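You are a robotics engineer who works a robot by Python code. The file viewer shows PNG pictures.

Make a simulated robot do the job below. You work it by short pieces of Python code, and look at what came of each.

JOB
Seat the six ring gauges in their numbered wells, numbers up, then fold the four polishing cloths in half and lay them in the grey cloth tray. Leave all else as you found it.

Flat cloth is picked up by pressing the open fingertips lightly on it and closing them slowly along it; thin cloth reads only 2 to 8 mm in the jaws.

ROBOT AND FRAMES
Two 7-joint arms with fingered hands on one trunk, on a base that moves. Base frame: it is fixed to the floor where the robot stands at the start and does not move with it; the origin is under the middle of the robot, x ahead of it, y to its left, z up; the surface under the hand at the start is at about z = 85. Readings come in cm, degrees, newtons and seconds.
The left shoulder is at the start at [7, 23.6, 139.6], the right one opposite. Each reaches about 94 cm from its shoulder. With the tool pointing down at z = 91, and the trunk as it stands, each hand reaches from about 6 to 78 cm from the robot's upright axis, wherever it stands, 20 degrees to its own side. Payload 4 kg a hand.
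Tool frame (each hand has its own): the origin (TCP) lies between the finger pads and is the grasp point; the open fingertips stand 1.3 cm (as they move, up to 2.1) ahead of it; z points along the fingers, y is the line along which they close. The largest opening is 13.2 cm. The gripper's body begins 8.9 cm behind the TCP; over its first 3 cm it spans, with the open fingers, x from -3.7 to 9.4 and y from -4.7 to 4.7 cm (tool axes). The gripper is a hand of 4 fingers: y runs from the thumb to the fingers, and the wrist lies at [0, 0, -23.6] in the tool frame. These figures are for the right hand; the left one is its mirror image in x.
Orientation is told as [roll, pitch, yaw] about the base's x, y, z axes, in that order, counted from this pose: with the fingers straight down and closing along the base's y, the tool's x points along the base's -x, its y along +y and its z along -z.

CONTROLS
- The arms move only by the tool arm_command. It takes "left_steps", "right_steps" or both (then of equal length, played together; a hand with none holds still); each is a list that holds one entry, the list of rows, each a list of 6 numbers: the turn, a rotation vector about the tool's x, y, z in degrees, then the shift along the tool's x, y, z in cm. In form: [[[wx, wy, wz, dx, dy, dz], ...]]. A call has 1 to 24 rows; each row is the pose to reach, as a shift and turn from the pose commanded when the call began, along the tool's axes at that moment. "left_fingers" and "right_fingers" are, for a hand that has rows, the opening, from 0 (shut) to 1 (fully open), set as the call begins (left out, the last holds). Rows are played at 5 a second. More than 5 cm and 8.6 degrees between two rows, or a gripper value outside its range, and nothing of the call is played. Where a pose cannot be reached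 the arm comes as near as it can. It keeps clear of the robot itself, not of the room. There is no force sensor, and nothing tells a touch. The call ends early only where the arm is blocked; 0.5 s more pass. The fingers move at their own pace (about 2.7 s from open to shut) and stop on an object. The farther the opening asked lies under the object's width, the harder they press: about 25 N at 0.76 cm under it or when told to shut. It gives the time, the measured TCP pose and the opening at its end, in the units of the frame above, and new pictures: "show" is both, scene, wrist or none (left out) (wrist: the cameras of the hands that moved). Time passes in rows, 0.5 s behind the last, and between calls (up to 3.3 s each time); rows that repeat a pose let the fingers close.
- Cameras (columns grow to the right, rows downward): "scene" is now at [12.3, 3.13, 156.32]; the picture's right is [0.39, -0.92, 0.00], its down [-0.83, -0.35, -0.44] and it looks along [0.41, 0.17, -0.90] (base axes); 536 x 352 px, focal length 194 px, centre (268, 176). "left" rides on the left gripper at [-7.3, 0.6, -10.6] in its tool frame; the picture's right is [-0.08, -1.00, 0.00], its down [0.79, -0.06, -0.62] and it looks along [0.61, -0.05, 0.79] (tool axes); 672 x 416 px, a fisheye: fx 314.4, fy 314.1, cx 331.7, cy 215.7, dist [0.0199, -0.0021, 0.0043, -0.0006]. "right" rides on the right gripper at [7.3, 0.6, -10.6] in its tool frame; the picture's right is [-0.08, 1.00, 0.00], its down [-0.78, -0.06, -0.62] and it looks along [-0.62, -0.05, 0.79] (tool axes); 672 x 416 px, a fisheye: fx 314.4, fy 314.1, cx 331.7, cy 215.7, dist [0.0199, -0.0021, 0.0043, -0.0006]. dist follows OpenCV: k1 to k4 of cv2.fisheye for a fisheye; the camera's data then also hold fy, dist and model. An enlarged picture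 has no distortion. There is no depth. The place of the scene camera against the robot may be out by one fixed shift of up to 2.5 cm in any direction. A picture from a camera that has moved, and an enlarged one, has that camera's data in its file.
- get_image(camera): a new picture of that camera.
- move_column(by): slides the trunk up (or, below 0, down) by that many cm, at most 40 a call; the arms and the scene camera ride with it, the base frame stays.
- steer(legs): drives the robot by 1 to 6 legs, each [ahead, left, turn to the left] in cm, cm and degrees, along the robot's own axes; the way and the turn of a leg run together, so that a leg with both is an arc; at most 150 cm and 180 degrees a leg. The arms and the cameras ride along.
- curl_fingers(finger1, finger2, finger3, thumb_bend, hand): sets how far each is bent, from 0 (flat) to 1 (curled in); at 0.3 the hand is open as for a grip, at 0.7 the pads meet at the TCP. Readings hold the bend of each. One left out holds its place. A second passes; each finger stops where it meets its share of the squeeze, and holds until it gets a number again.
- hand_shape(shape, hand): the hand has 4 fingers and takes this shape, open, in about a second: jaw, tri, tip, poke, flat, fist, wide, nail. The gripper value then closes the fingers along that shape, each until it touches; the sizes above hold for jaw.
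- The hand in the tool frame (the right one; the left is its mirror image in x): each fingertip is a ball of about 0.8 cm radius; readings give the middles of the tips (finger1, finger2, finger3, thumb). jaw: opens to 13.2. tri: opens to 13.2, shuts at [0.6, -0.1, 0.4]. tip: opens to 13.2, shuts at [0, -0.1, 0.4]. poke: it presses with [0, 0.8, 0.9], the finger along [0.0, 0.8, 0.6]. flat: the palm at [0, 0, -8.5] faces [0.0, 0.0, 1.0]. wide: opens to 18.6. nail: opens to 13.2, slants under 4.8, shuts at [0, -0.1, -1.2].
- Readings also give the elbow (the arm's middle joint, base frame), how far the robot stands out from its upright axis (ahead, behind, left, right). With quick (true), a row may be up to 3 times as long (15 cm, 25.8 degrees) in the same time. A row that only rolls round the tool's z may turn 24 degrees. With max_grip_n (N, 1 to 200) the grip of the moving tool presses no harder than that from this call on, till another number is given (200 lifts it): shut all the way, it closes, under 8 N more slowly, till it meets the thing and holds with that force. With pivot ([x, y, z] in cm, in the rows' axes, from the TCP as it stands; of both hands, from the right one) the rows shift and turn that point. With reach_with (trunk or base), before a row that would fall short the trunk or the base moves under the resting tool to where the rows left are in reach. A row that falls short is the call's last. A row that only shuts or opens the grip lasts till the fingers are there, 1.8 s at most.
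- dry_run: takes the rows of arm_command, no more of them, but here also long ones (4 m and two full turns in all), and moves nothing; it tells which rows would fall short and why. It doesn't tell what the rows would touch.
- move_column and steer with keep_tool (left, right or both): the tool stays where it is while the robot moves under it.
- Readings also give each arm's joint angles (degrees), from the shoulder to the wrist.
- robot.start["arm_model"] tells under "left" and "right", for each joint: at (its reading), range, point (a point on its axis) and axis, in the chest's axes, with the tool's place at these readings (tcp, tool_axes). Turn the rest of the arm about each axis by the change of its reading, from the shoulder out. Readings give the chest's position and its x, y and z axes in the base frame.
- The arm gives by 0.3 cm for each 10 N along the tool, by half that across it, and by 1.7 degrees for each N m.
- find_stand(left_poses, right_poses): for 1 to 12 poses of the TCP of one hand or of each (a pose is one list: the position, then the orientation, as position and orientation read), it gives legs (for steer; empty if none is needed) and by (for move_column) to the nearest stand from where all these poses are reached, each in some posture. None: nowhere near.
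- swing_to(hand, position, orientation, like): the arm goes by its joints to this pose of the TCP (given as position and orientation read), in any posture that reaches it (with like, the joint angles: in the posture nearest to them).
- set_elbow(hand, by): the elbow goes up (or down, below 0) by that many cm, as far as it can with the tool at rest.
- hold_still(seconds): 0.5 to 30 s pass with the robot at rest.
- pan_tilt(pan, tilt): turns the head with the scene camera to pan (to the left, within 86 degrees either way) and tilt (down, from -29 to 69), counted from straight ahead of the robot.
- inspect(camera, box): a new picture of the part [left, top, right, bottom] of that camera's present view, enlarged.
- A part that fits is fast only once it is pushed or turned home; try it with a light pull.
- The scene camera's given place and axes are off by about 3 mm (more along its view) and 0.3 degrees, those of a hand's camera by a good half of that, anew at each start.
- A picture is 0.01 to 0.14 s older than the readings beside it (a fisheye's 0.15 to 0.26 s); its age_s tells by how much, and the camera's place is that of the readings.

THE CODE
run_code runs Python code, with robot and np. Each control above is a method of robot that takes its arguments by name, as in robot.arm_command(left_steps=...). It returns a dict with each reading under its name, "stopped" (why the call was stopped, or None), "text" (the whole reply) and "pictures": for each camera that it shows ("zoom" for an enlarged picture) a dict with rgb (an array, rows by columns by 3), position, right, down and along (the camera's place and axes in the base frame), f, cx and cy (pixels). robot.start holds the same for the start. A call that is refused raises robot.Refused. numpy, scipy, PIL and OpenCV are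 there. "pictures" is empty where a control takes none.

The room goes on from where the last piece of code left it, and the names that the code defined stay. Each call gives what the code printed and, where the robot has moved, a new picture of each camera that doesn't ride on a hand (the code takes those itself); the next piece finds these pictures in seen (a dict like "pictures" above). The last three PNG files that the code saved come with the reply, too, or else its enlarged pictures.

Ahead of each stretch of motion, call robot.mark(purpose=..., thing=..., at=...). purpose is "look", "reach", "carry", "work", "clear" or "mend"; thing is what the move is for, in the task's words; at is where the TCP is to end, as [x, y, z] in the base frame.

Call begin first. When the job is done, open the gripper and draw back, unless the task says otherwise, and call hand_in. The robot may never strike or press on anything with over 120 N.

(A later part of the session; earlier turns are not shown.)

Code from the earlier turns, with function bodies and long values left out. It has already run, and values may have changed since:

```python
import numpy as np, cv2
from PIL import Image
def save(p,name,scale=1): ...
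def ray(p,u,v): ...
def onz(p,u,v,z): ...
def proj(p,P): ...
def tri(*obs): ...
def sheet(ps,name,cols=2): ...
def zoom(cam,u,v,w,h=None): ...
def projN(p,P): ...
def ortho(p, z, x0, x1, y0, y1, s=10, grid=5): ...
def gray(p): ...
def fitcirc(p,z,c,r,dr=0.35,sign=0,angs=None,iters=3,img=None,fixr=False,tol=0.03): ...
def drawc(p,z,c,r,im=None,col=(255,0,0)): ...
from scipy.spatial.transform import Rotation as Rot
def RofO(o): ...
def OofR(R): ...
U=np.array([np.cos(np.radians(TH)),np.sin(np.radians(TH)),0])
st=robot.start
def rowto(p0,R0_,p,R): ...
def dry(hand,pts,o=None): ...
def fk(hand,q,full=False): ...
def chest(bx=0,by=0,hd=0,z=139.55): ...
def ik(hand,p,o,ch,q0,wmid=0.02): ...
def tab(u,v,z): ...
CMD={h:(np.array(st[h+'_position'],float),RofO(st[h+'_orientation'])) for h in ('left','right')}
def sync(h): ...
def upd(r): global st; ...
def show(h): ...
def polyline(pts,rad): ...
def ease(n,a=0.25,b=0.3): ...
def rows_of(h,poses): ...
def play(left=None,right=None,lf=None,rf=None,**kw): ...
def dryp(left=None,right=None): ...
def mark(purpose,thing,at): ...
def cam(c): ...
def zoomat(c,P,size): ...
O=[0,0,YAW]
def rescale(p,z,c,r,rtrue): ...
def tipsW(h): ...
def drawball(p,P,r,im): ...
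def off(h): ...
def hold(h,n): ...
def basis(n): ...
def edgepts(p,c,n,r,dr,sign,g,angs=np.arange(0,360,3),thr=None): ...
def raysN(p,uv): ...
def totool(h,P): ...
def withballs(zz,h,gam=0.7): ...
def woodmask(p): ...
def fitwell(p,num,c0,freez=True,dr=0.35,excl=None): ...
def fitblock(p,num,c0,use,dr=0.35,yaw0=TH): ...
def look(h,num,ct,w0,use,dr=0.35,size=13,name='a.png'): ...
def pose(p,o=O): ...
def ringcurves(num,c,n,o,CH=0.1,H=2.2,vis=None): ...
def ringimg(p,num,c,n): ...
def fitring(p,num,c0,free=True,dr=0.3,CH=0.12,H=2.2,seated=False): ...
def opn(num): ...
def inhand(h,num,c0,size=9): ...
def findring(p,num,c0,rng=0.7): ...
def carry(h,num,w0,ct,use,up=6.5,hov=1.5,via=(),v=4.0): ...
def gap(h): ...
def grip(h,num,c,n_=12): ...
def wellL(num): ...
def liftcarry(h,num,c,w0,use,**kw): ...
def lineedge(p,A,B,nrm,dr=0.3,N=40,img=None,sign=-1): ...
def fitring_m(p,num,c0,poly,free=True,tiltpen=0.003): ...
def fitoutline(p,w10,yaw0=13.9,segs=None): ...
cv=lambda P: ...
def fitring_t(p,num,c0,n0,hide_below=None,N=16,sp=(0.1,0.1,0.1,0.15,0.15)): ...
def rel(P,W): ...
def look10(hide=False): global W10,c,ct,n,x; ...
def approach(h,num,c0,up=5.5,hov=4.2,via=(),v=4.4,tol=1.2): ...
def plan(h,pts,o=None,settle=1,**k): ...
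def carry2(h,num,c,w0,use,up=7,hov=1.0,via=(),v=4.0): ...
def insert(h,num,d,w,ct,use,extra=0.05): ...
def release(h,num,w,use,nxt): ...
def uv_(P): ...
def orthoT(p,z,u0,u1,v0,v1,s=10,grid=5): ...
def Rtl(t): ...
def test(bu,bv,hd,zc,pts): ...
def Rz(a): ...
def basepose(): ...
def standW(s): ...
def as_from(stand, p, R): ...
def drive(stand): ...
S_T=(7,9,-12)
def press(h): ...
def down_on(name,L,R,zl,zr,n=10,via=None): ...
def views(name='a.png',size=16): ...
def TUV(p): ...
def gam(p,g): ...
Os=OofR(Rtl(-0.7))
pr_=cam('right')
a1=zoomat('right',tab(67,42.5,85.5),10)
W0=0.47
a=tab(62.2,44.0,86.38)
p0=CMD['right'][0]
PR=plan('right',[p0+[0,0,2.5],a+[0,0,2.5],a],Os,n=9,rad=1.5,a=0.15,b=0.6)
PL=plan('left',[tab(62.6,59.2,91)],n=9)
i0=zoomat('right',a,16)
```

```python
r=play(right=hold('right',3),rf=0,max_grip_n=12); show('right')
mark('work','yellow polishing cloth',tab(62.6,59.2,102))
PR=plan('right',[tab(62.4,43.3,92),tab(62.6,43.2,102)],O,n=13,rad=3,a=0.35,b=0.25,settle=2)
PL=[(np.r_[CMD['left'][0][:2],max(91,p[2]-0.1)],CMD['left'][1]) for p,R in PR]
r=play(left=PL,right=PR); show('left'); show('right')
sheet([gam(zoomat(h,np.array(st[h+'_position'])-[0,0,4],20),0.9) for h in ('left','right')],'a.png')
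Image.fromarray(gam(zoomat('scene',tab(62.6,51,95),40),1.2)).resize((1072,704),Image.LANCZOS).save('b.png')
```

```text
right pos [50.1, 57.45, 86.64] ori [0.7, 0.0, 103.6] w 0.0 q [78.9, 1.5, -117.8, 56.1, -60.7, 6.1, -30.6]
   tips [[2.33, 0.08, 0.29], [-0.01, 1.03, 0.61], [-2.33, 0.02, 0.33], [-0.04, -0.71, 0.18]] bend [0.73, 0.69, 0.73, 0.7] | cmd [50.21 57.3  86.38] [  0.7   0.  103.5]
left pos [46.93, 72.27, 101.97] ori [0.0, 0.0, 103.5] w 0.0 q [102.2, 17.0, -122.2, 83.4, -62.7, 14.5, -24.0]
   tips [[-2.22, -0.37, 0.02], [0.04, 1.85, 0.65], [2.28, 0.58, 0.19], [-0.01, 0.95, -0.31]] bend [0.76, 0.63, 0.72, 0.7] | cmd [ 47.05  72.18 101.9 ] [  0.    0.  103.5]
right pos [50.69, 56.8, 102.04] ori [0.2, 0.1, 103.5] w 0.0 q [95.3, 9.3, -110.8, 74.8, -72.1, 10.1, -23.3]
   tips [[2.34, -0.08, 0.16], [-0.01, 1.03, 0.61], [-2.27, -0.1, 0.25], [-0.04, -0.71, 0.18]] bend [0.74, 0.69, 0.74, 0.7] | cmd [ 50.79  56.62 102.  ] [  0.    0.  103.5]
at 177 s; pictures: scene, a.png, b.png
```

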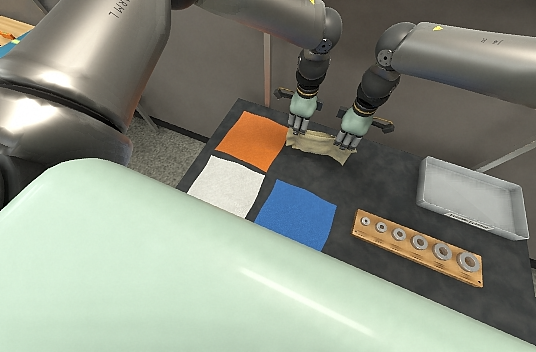

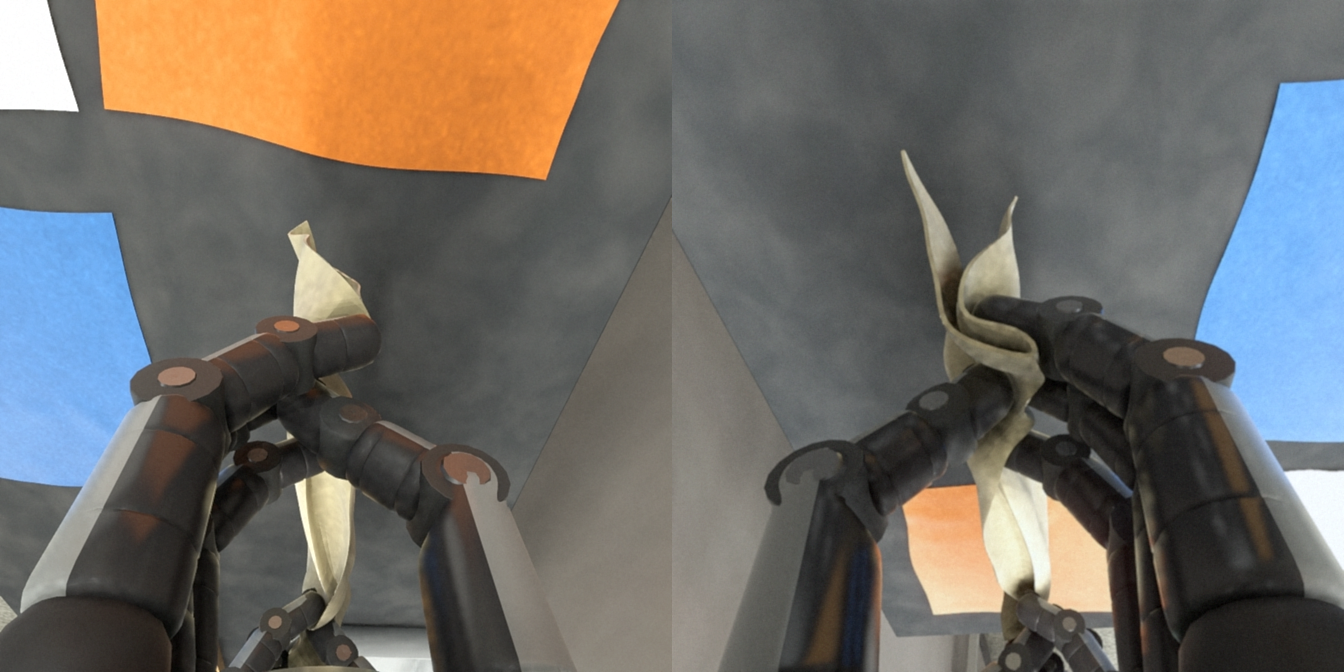

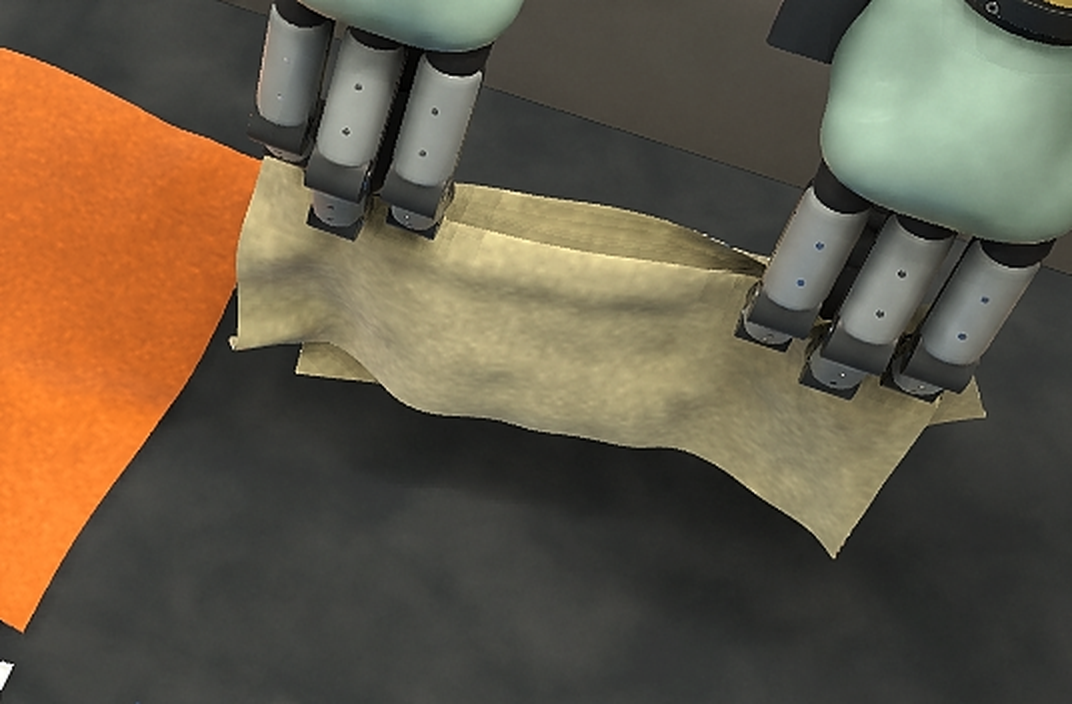

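```python
zl1=zoomat('left',np.array(st['left_position'])-[0,0,4],20); zr1=zoomat('right',np.array(st['right_position'])-[0,0,4],20); zs1=zoomat('scene',tab(62.6,51,95),40)
for nm,obs in [('NR',[(zr1,1016-672,197),(zs1,835/2,556/2)]),('FR',[(zr1,903-672,150),(zs1,985/2,415/2)]),('NL a',[(zl1,305,222),(zs1,232/2,345/2)]),('NL b',[(zl1,289,234),(zs1,232/2,345/2)]),('FL?',[(zl1,360,282),(zs1,297/2,373/2)])]:
    X,e=tri(*obs); print(nm,uv_(X),e)
for uv in [(450,415),(600,440),(680,448),(297,373)]:
    d=ray(zs1,uv[0]/2,uv[1]/2); o=zs1['position']; print(uv,[uv_(o+d*(uu-o@U)/(d@U)) for uu in (61.5,63)])
a1=zoomat('left',tab(62,61,96),10); Image.fromarray(gam(a1,0.9)).resize((1008,1008),Image.LANCZOS).save('a.png')
a2=zoomat('scene',tab(62,59,97),17); Image.fromarray(gam(a2,1.0)).resize((1072,704),Image.LANCZOS).save('b.png')
```

```text
NR [61.8 38.9 90.9] [0.27 0.27]
FR [65.5 36.5 96.4] [0.24 0.24]
NL a [60.8 62.2 91.6] [0.3 0.3]
NL b [60.1 61.9 92.7] [0.21 0.21]
FL? [63.6 59.3 88.3] [0.6 0.6]
(450, 415) [array([61.5, 53.4, 91.4]), array([63. , 53.5, 89.2])]
(600, 440) [array([61.5, 48. , 93. ]), array([63. , 47.9, 90.9])]
(680, 448) [array([61.5, 45.4, 94.2]), array([63. , 45.2, 92.1])]
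(297, 373) [array([61.5, 59.4, 90.6]), array([63. , 59.7, 88.4])]
at 177 s; pictures: a.png, b.png
```

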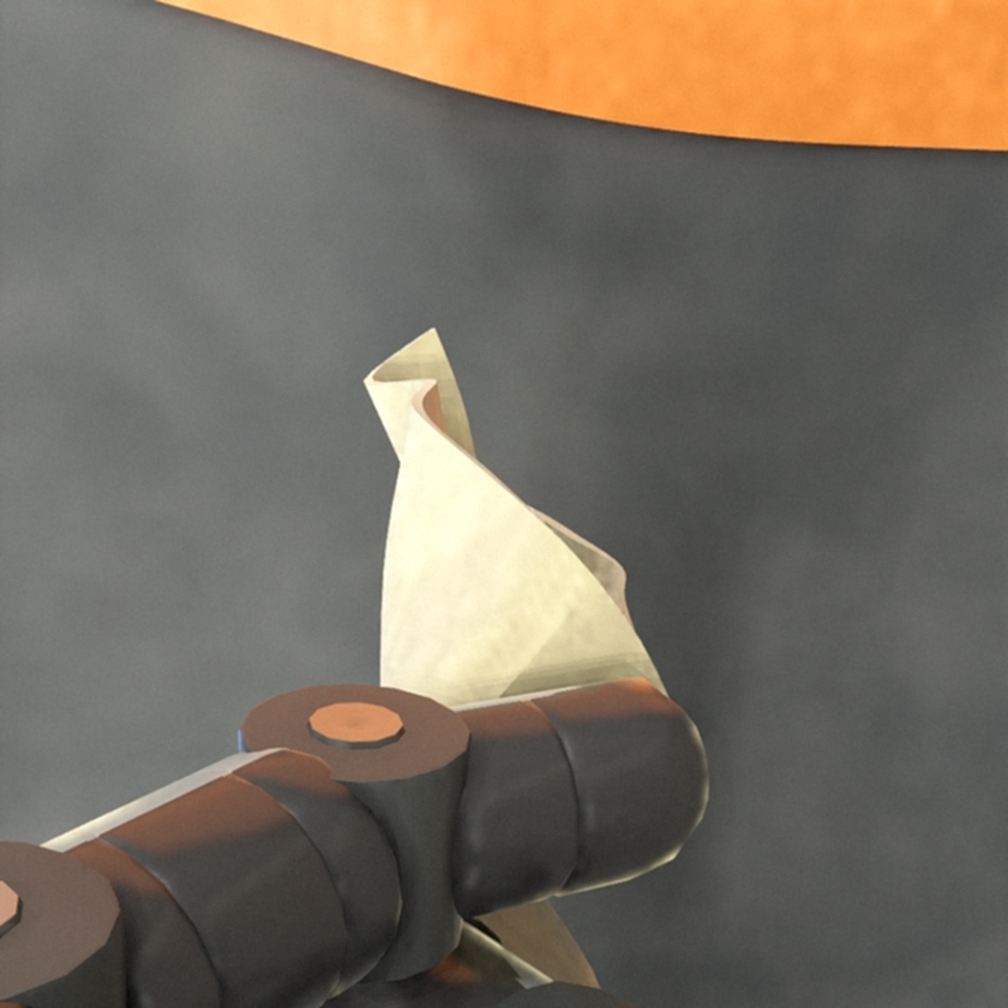

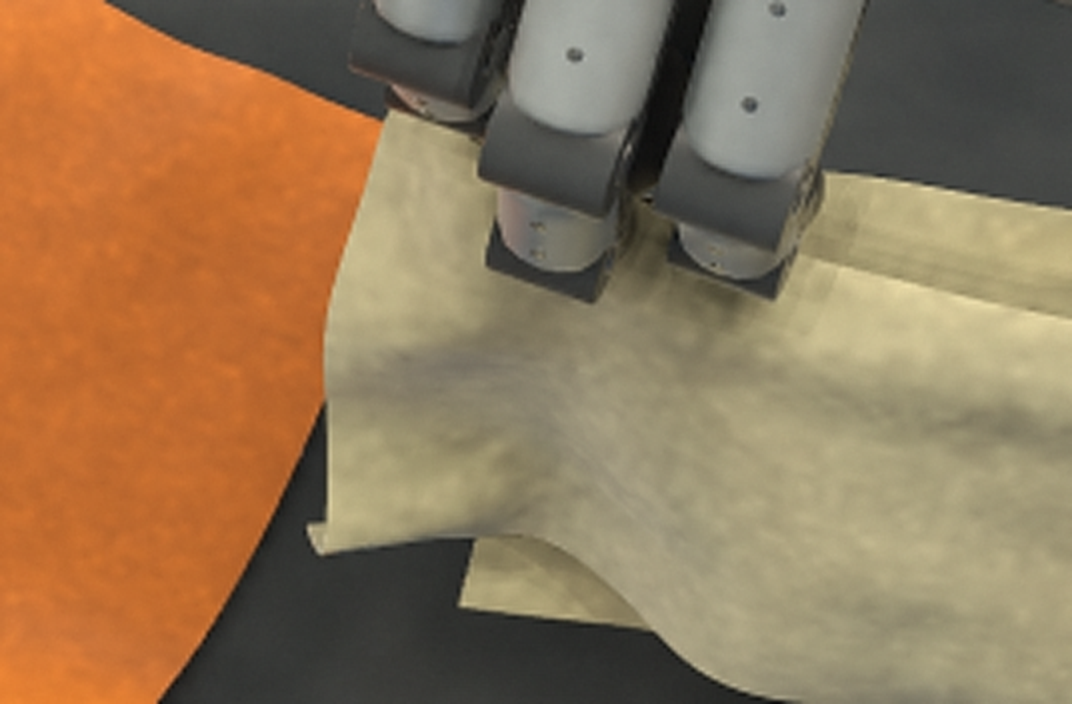

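```python
def pairstate():
    pm=(CMD['left'][0]+CMD['right'][0])/2; Rm=Rot.from_matrix([CMD['left'][1],CMD['right'][1]]).mean().as_matrix()
    return pm,Rm,{h:(Rm.T@(CMD[h][0]-pm),Rm.T@CMD[h][1]) for h in CMD}
def pairplan(pts,R=None,offs=None,start=None,**k):
    pm,Rm,o=pairstate(); o=offs or o
    P=plan('left',pts,None if R is None else OofR(R),start=start or (pm,Rm),**k)
    return [(p+R_@o['left'][0],R_@o['left'][1]) for p,R_ in P],[(p+R_@o['right'][0],R_@o['right'][1]) for p,R_ in P],P[-1]
TV=-7.4
pp,Rp=as_from(S_T,tab(76.5,TV,105.5),Rtl(20)); print(uv_(pp),OofR(Rp))
pm,_,_=pairstate()
PL,PR,_=pairplan([pm+[0,0,3],pp],Rp,v=2.6,w=4,rad=5); dryp(left=PL,right=PR)
# the laying itself, as seen from the tray stand
e=(pp,Rp)
for q_,t_ in [((77,TV,98),20),((69,TV,88.5),20),((64,TV,96),10)]:
    p_,R_=as_from(S_T,tab(*q_),Rtl(t_)); a,b,e=pairplan([p_],R_,start=e,n=3,settle=0); PL2=a; PR2=b
    dryp(left=PL+PL2,right=PR+PR2)
```

```text
[ 75.5  46.2 105.5] [-2.00000000e+01  2.54444375e-14  1.16100000e+02]
9 rows: every row is in reach
left fingertips at the last pose, as now bent (base frame): [[58.4, 72.0, 105.6], [57.6, 69.1, 104.3], [59.6, 67.5, 105.1], [58.2, 69.4, 105.5]]
right fingertips at the last pose, as now bent (base frame): [[67.1, 53.4, 105.4], [65.3, 55.1, 104.7], [65.2, 57.6, 105.3], [66.6, 55.8, 105.6]]
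12 rows: every row is in reach
left fingertips at the last pose, as now bent (base frame): [[58.8, 72.2, 98.1], [58.1, 69.3, 96.8], [60.1, 67.7, 97.6], [58.6, 69.6, 98.0]]
right fingertips at the last pose, as now bent (base frame): [[67.5, 53.6, 97.9], [65.8, 55.3, 97.2], [65.6, 57.8, 97.8], [67.1, 56.0, 98.1]]
12 rows: every row is in reach
left fingertips at the last pose, as now bent (base frame): [[51.6, 68.7, 88.6], [50.9, 65.8, 87.3], [52.9, 64.2, 88.1], [51.5, 66.1, 88.5]]
right fingertips at the last pose, as now bent (base frame): [[60.4, 50.1, 88.4], [58.6, 51.8, 87.7], [58.5, 54.3, 88.3], [59.9, 52.5, 88.6]]
12 rows: every row is in reach
left fingertips at the last pose, as now bent (base frame): [[47.1, 66.5, 96.1], [46.2, 63.5, 95.1], [48.3, 62.0, 95.7], [47.0, 63.9, 96.1]]
right fingertips at the last pose, as now bent (base frame): [[55.8, 47.9, 95.9], [54.0, 49.6, 95.3], [53.9, 52.1, 95.8], [55.4, 50.3, 96.0]]
at 177 s; pictures: scene
```

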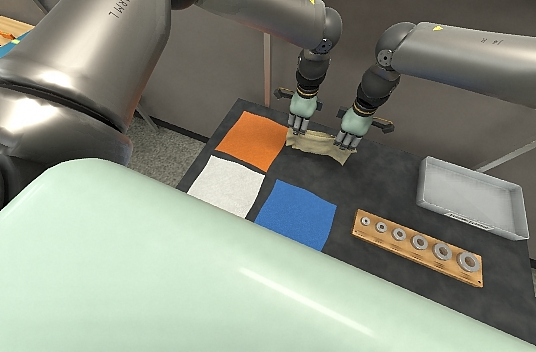

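```python
mark('carry','yellow polishing cloth',tab(69,TV+8,88.5))
r=play(left=PL,right=PR)
r=drive(S_T); show('left'); show('right'); print(uv_(CMD['left'][0]),uv_(CMD['right'][0]))
pl_=cam('left'); pr_=cam('right'); sheet([pl_,pr_],'a.png')
sheet([orthoT(pl_,89.5,55,87,-28,14,15,2),orthoT(pr_,89.7,55,87,-28,14,15,2)],'b.png')
zs1=zoomat('scene',tab(72,TV,93),50); Image.fromarray(gam(zs1,1.1)).resize((1072,704),Image.LANCZOS).save('c.png')
```

```text
leg [  6.7 -37.6 -12.6] stopped None at [6.5 9.2] -12.8 wanted (7, 9, -12)
left pos [74.05, 17.51, 105.5] ori [-20.0, -0.1, 102.5] w 0.0 q [101.4, 5.6, -120.6, 69.7, -61.3, 0.8, -12.0]
   tips [[-2.22, -0.37, 0.02], [0.04, 1.85, 0.65], [2.28, 0.58, 0.19], [-0.01, 0.95, -0.31]] bend [0.76, 0.63, 0.72, 0.7] | cmd [ 74.05  17.51 105.5 ] [-2.000e+01 -1.000e-01  1.025e+02]
right pos [77.51, 1.99, 105.53] ori [-20.1, -0.1, 102.9] w 0.0 q [98.4, 14.2, -116.3, 66.8, -55.5, 3.0, -45.9]
   tips [[2.34, -0.08, 0.16], [-0.01, 1.03, 0.61], [-2.27, -0.1, 0.25], [-0.04, -0.71, 0.18]] bend [0.74, 0.69, 0.74, 0.7] | cmd [ 77.51   1.99 105.53] [-2.010e+01 -1.000e-01  1.029e+02]
[ 76.1  -0.3 105.5] [ 75.8 -16.2 105.5]
at 182 s; pictures: scene, a.png, b.png, c.png
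```

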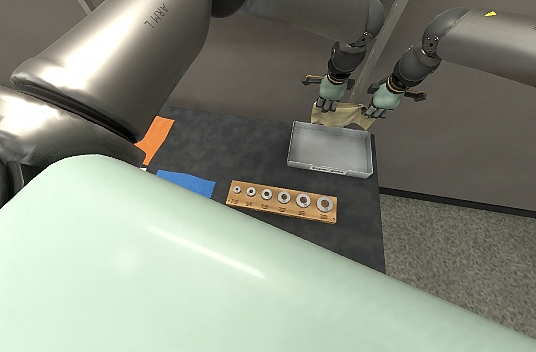

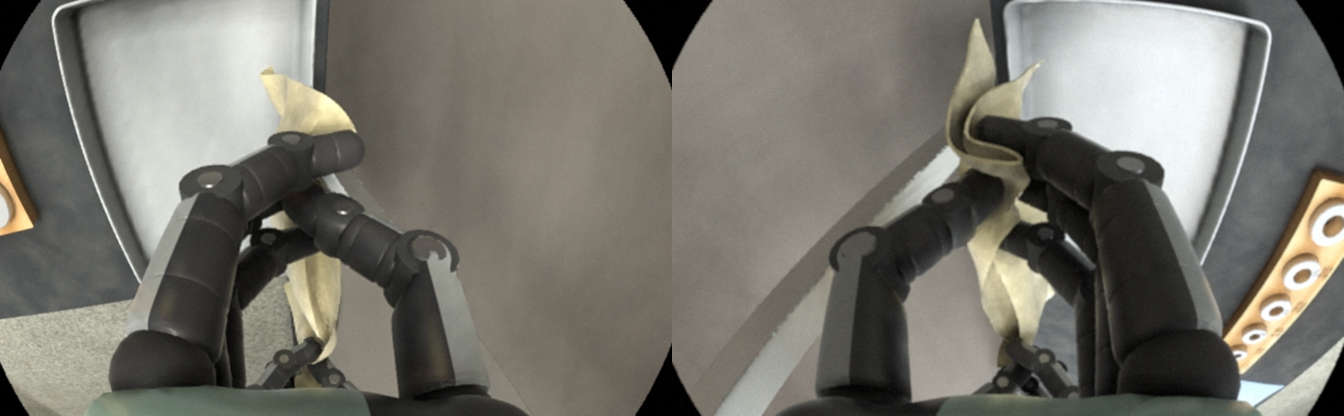

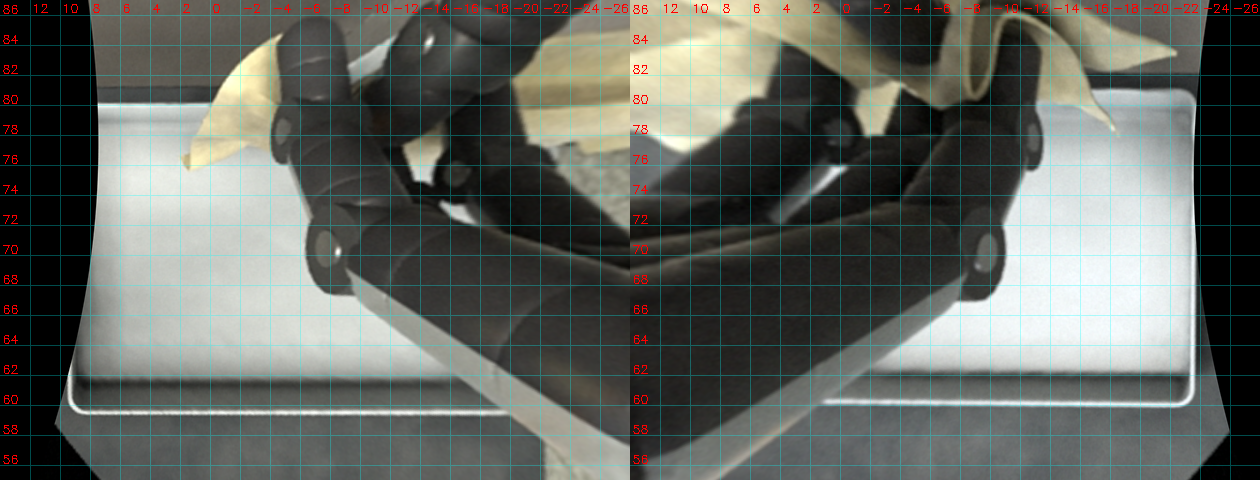

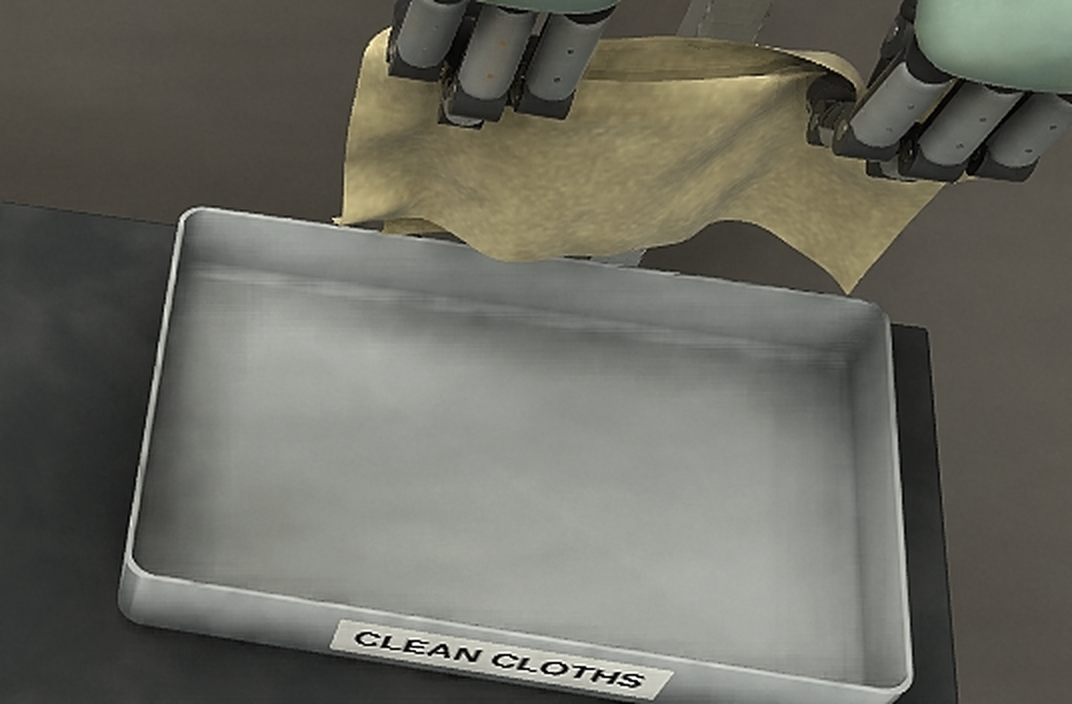

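```python
TVm=-6.1
PL,PR,e=pairplan([tab(77,TVm,101),tab(75,TVm,96.6),tab(68.2,TVm,88.6)],Rtl(20),v=1.6,w=3,rad=3,a=0.2,b=0.3); dryp(left=PL,right=PR)
r=play(left=PL,right=PR); show('left'); show('right')
sheet([gam(zoomat(h,np.array(st[h+'_position'])+U*3-[0,0,2],20),0.9) for h in ('left','right')],'a.png')
zs1=zoomat('scene',tab(70,TV,88),44); Image.fromarray(gam(zs1,1.1)).resize((1072,704),Image.LANCZOS).save('c.png')
```

```text
18 rows: every row is in reach
left fingertips at the last pose, as now bent (base frame): [[65.7, 20.2, 88.7], [64.4, 17.5, 87.4], [65.9, 15.5, 88.2], [65.0, 17.6, 88.5]]
right fingertips at the last pose, as now bent (base frame): [[70.1, 0.1, 88.5], [68.8, 2.2, 87.7], [69.2, 4.6, 88.4], [70.2, 2.5, 88.7]]
left pos [65.92, 17.8, 88.58] ori [-20.0, -0.1, 103.0] w 0.0 q [83.7, 7.7, -122.5, 75.1, -53.4, -18.0, -8.3]
   tips [[-2.22, -0.37, 0.02], [0.04, 1.85, 0.65], [2.28, 0.58, 0.19], [-0.01, 0.95, -0.31]] bend [0.76, 0.63, 0.72, 0.7] | cmd [65.9  17.72 88.57] [-20.    0.  103.3]
right pos [69.52, 2.29, 88.64] ori [-20.0, 0.0, 103.4] w 0.0 q [82.7, 16.5, -120.4, 73.9, -43.0, -13.0, -44.2]
   tips [[2.34, -0.08, 0.16], [-0.01, 1.03, 0.61], [-2.27, -0.1, 0.25], [-0.04, -0.71, 0.18]] bend [0.74, 0.69, 0.74, 0.7] | cmd [69.58  2.25 88.63] [-20.   -0.  103.7]
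at 186 s; pictures: scene, a.png, c.png
```

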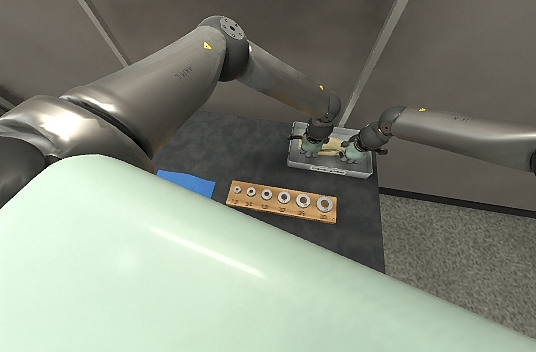

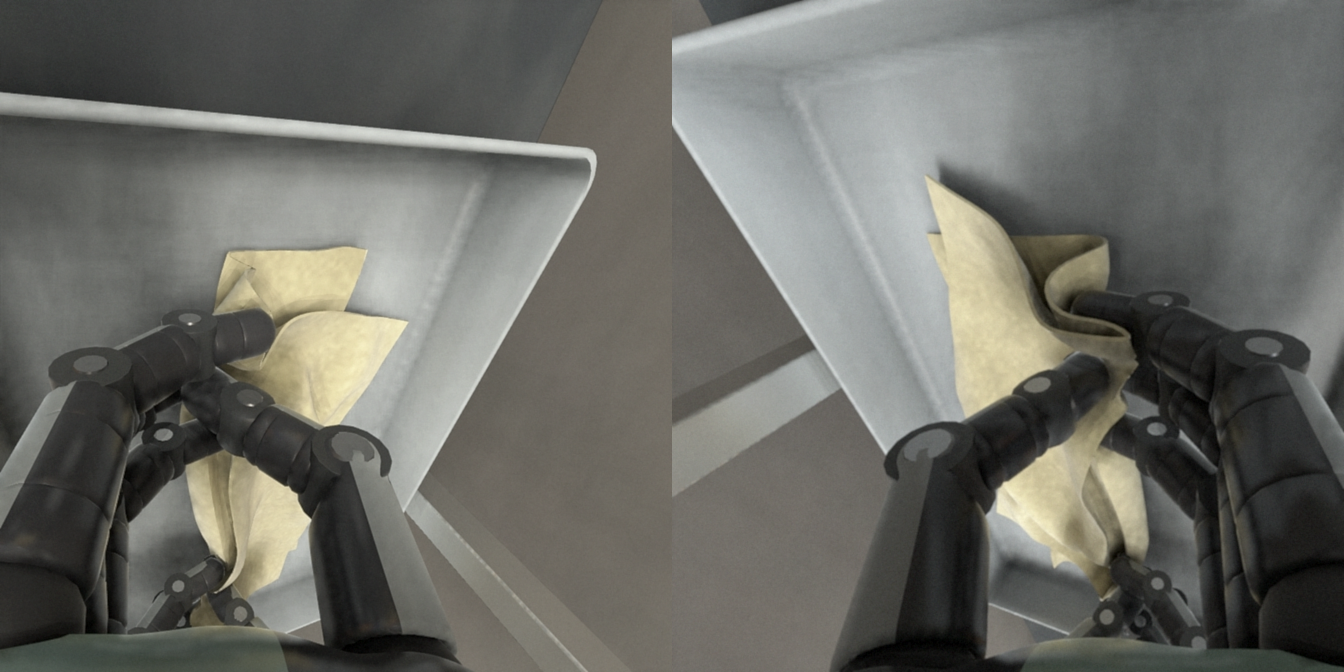

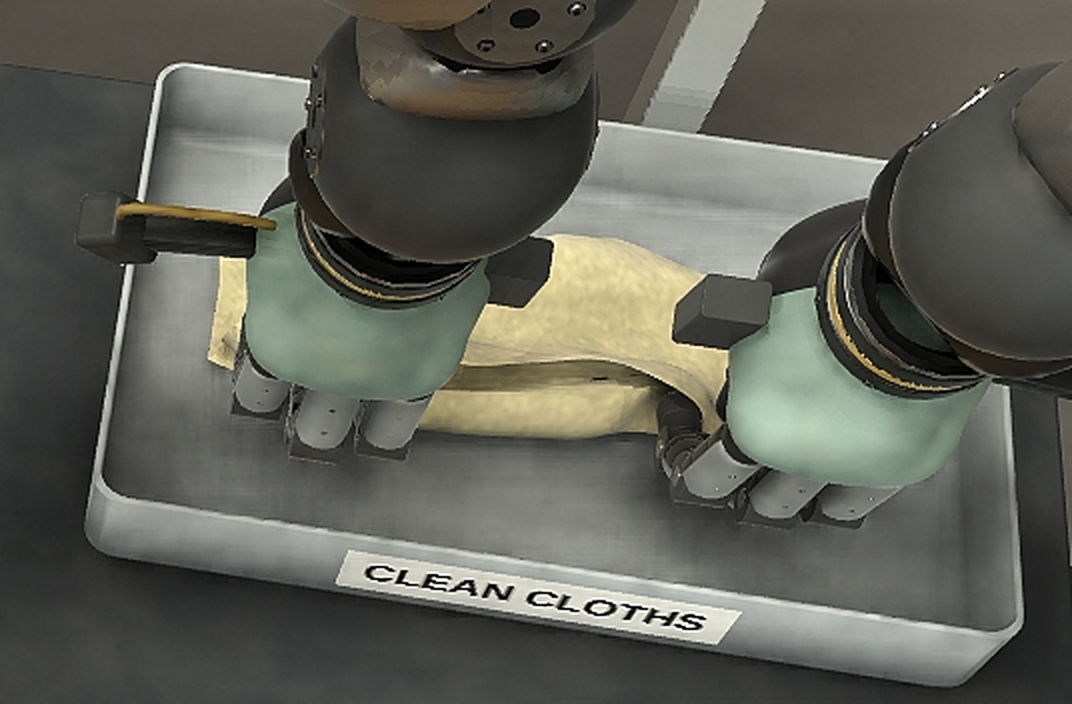

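```python
PL,PR,e=pairplan([tab(65.2,TVm,89.0)],Rtl(0),v=1.0,w=4.5,rot=(0,0.8))
r=play(left=PL,right=PR); show('left'); show('right')
sheet([gam(zoomat(h,np.array(st[h+'_position'])+U*3-[0,0,2],20),0.9) for h in ('left','right')],'a.png')
zs1=zoomat('scene',tab(70,TV,88),44); Image.fromarray(gam(zs1,1.1)).resize((1072,704),Image.LANCZOS).save('c.png')
```

```text
left pos [62.97, 17.15, 88.95] ori [0.0, 0.0, 103.2] w 0.0 q [82.8, 6.0, -118.3, 63.1, -60.6, 5.9, -17.0]
   tips [[-2.22, -0.37, 0.02], [0.04, 1.85, 0.65], [2.28, 0.58, 0.19], [-0.01, 0.95, -0.31]] bend [0.76, 0.63, 0.72, 0.7] | cmd [62.97 17.02 88.97] [0.000e+00 1.000e-01 1.033e+02]
right pos [66.65, 1.66, 89.03] ori [0.0, 0.1, 103.8] w 0.0 q [82.9, 6.5, -120.6, 55.1, -59.6, 10.8, -49.4]
   tips [[2.34, -0.08, 0.16], [-0.01, 1.03, 0.61], [-2.27, -0.1, 0.25], [-0.03, -0.63, 0.07]] bend [0.74, 0.68, 0.74, 0.7] | cmd [66.67  1.56 89.03] [-0.000e+00 -1.000e-01  1.037e+02]
at 189 s; pictures: scene, a.png, c.png
```

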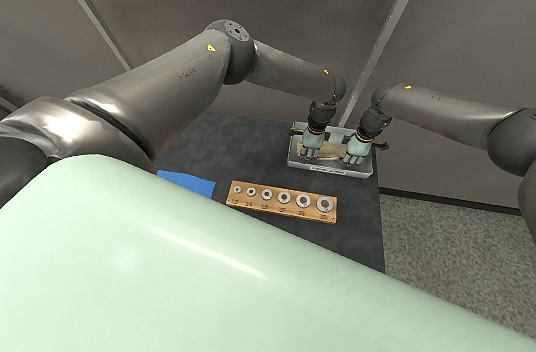

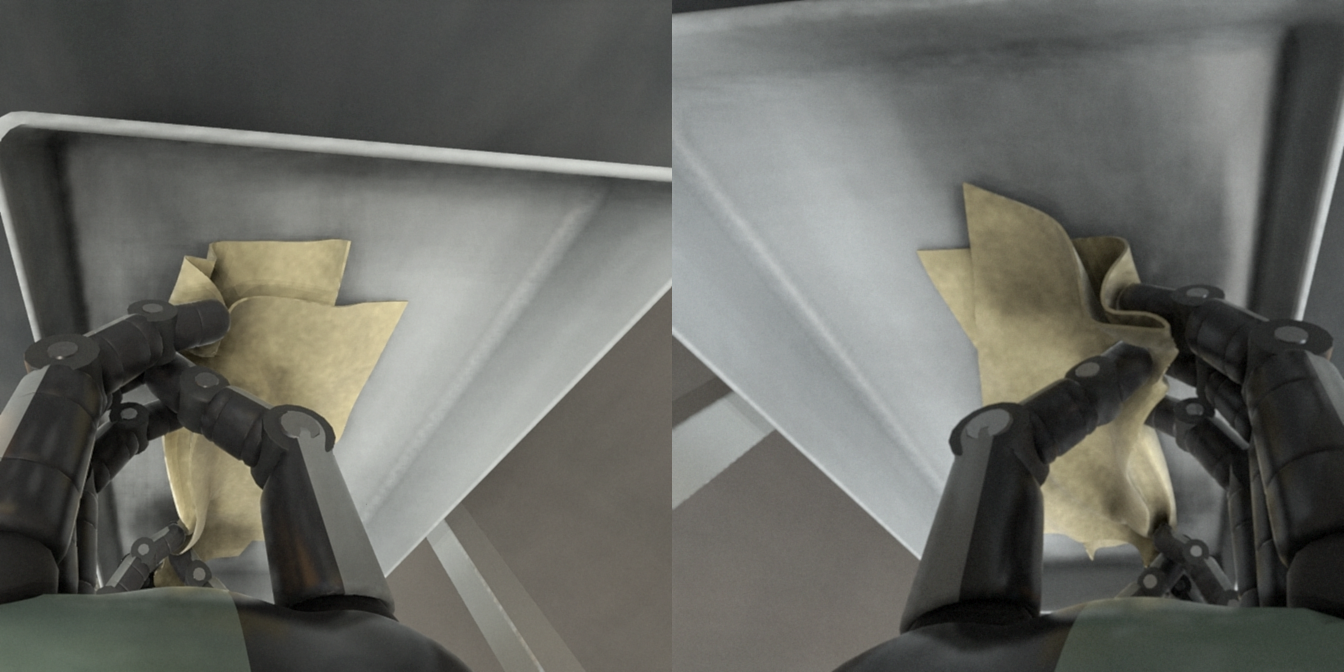

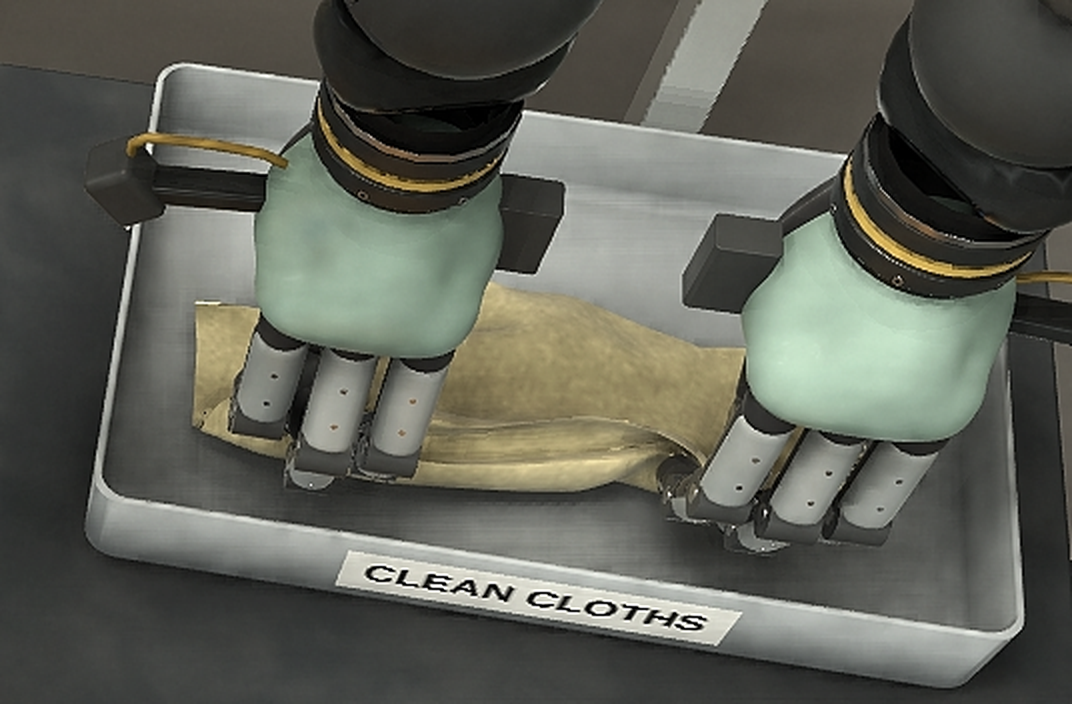

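```python
pm,_,_=pairstate()
mark('clear','yellow polishing cloth',CMD['left'][0]+[0,0,10])
PL,PR,e=pairplan([pm+U*0.5+[0,0,1.0]],n=4,settle=0)
PL2,PR2,e=pairplan([pm+U*0.2+[0,0,5],pm+U*2+[0,0,11]],start=e,v=2.0,a=0.4,settle=3)
r=play(left=PL+PL2,right=PR+PR2,lf=0.33,rf=0.33); show('left'); show('right')
pl_=cam('left'); pr_=cam('right'); sheet([pl_,pr_],'a.png')
sheet([orthoT(pl_,85.6,57,83,-25,11,18,2),orthoT(pr_,85.8,57,83,-25,11,18,2)],'b.png')
zs1=zoomat('scene',tab(70,TV,88),44); Image.fromarray(gam(zs1,1.1)).resize((1072,704),Image.LANCZOS).save('c.png')
```

```text
left pos [64.89, 17.58, 99.96] ori [-0.1, 0.0, 103.2] w 4.32 q [94.3, 8.9, -114.8, 69.7, -68.4, 11.9, -15.4]
   tips [[-2.26, 3.07, 0.5], [0.02, 2.92, 0.51], [2.31, 2.88, 0.53], [0.03, -3.11, 0.36]] bend [0.57, 0.57, 0.57, 0.57] | cmd [64.92 17.49 99.97] [0.000e+00 1.000e-01 1.033e+02]
right pos [68.62, 2.14, 100.03] ori [-0.1, 0.1, 103.7] w 4.35 q [94.4, 8.0, -118.2, 60.8, -67.3, 16.7, -47.8]
   tips [[2.25, 2.98, 0.52], [-0.01, 3.01, 0.5], [-2.35, 3.04, 0.5], [-0.04, -3.05, 0.48]] bend [0.57, 0.57, 0.57, 0.57] | cmd [ 68.62   2.02 100.03] [-0.000e+00 -1.000e-01  1.037e+02]
at 192 s; pictures: scene, a.png, b.png, c.png
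```

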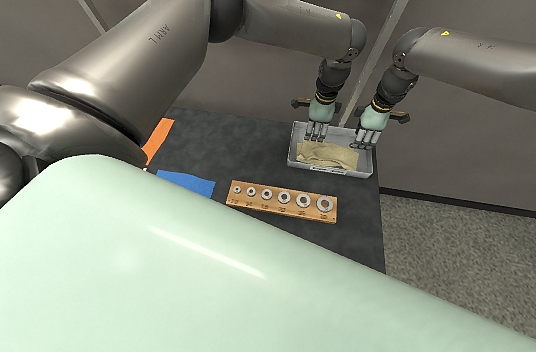

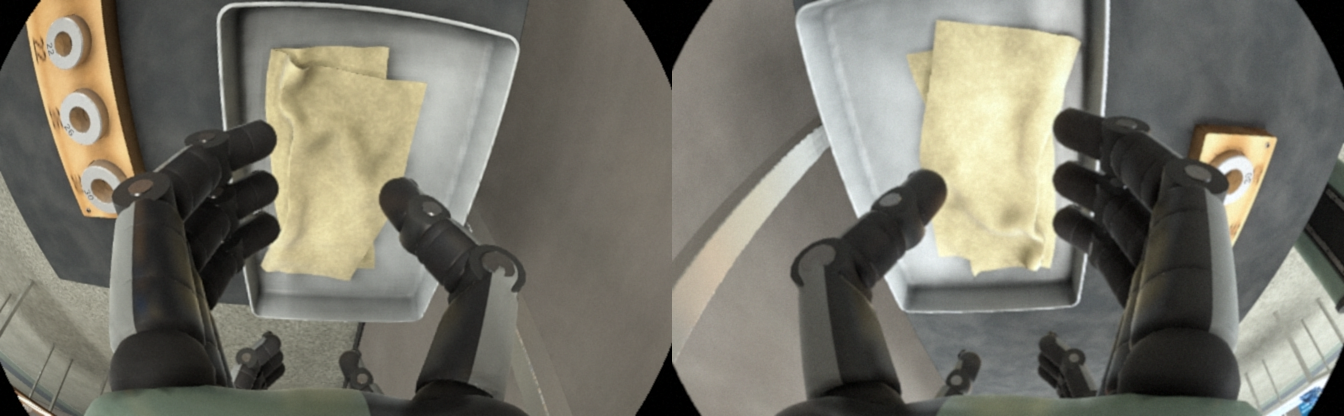

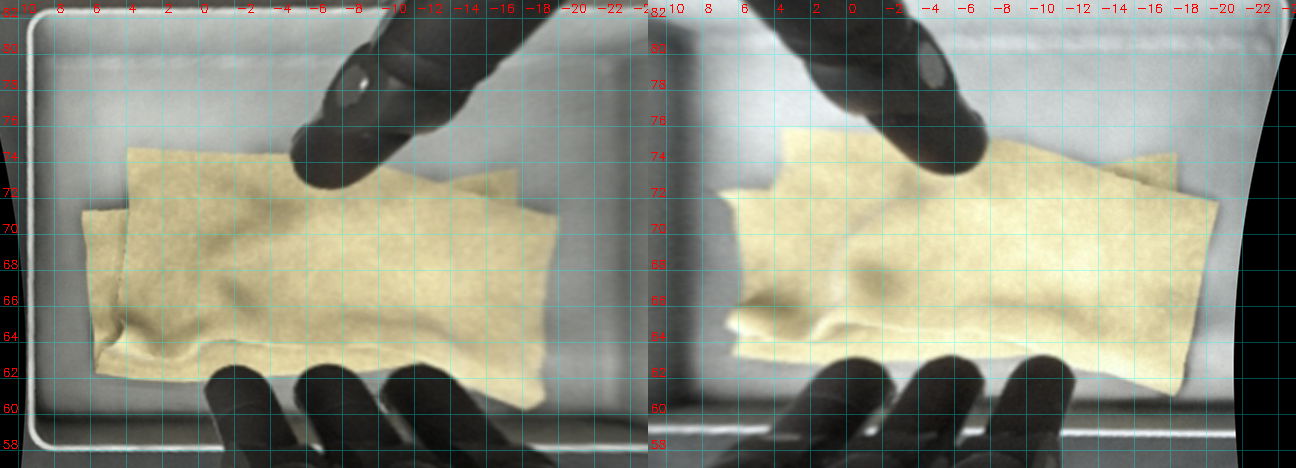

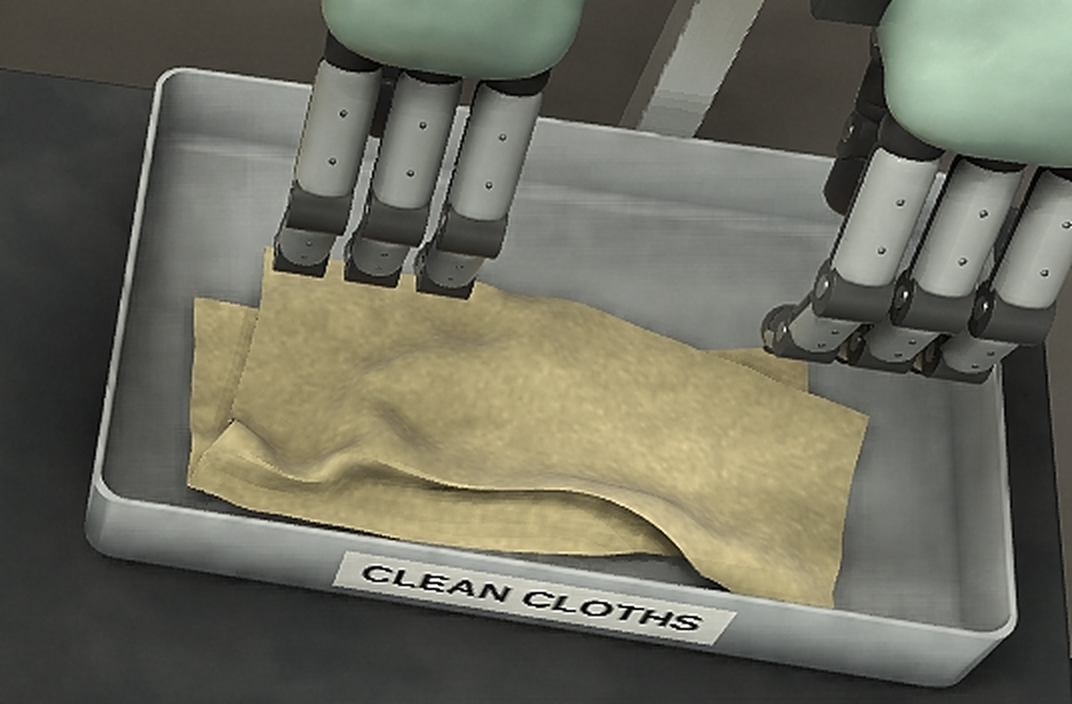

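```python
a1=zoomat('left',tab(67,1,86),17); a2=zoomat('right',tab(68,-15,86),17)
sheet([gam(a1,1.3),gam(a2,1.3)],'a.png')
sheet([orthoT(a1,85.6,58,78,-8,10,34,1),orthoT(a2,85.8,58,78,-24,-6,34,1)],'b.png')
zs1=zoomat('scene',tab(67,-2,87),24); Image.fromarray(gam(zs1,1.2)).resize((1072,704),Image.LANCZOS).save('c.png')
```

```text
at 192 s; pictures: a.png, b.png, c.png
```

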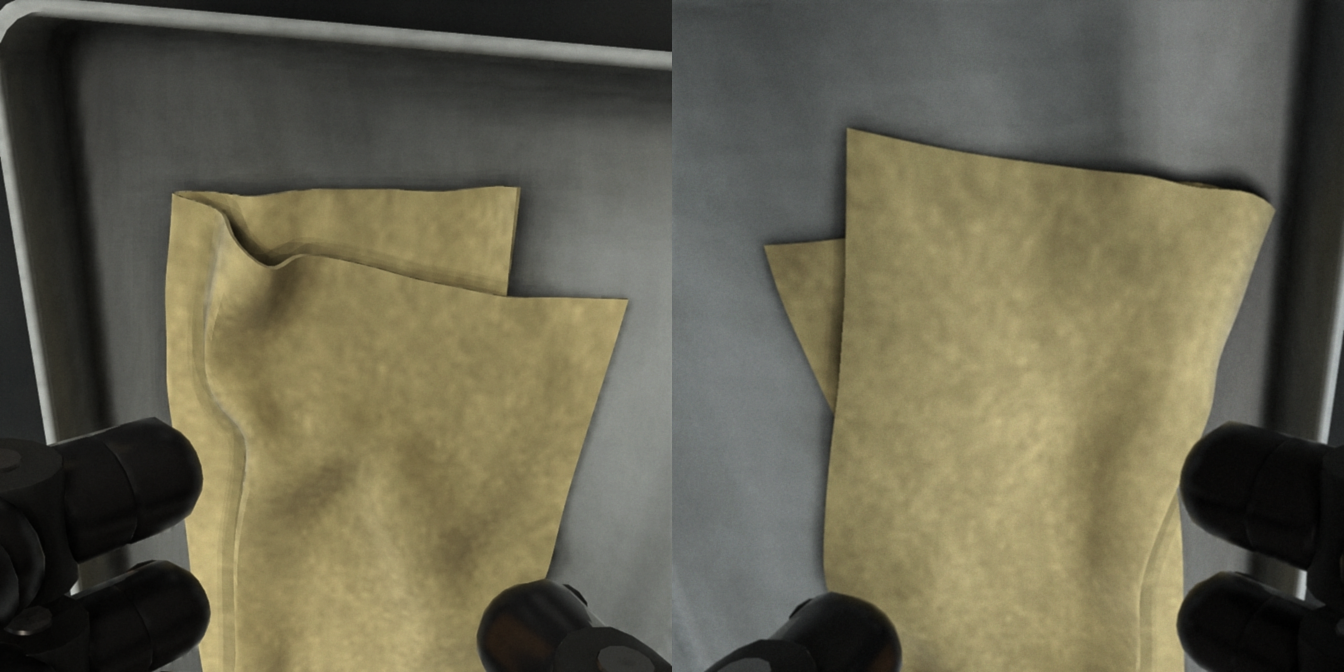

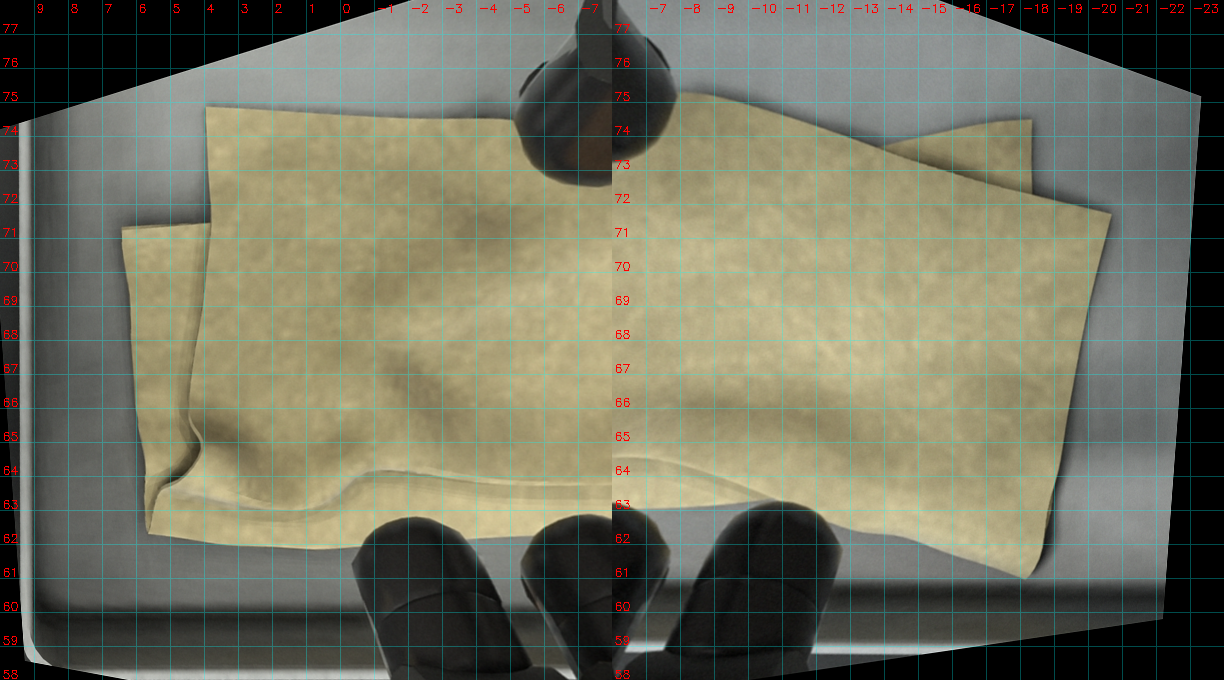

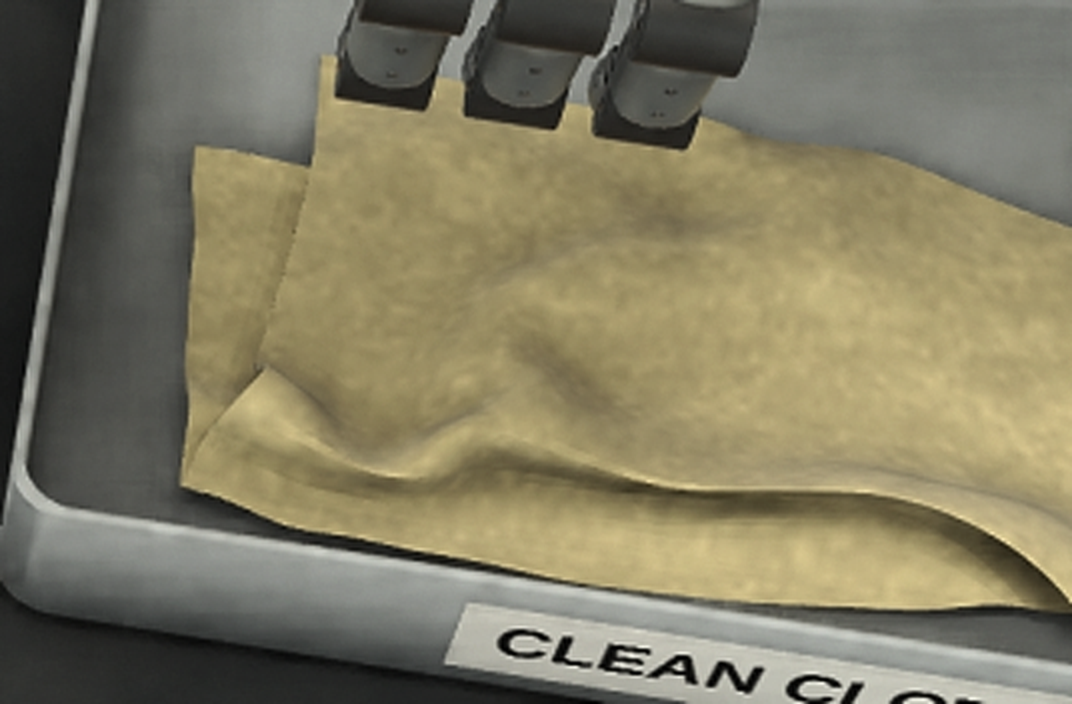

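```python
import inspect as _i
show('left');show('right')
pl=cam('left');pr=cam('right');ps=cam('scene')
save(pl,'l.png',1.5);save(pr,'r.png',1.5);save(ps,'s.png',2)
```

```text
left pos [64.89, 17.58, 99.96] ori [-0.1, 0.0, 103.2] w 4.32 q [94.3, 8.9, -114.8, 69.7, -68.4, 11.9, -15.4]
   tips [[-2.26, 3.07, 0.5], [0.02, 2.92, 0.51], [2.31, 2.88, 0.53], [0.03, -3.11, 0.36]] bend [0.57, 0.57, 0.57, 0.57] | cmd [64.92 17.49 99.97] [0.000e+00 1.000e-01 1.033e+02]
right pos [68.62, 2.14, 100.03] ori [-0.1, 0.1, 103.7] w 4.35 q [94.4, 8.0, -118.2, 60.8, -67.3, 16.7, -47.8]
   tips [[2.25, 2.98, 0.52], [-0.01, 3.01, 0.5], [-2.35, 3.04, 0.5], [-0.04, -3.05, 0.48]] bend [0.57, 0.57, 0.57, 0.57] | cmd [ 68.62   2.02 100.03] [-0.000e+00 -1.000e-01  1.037e+02]
at 192 s; pictures: l.png, r.png, s.png
```

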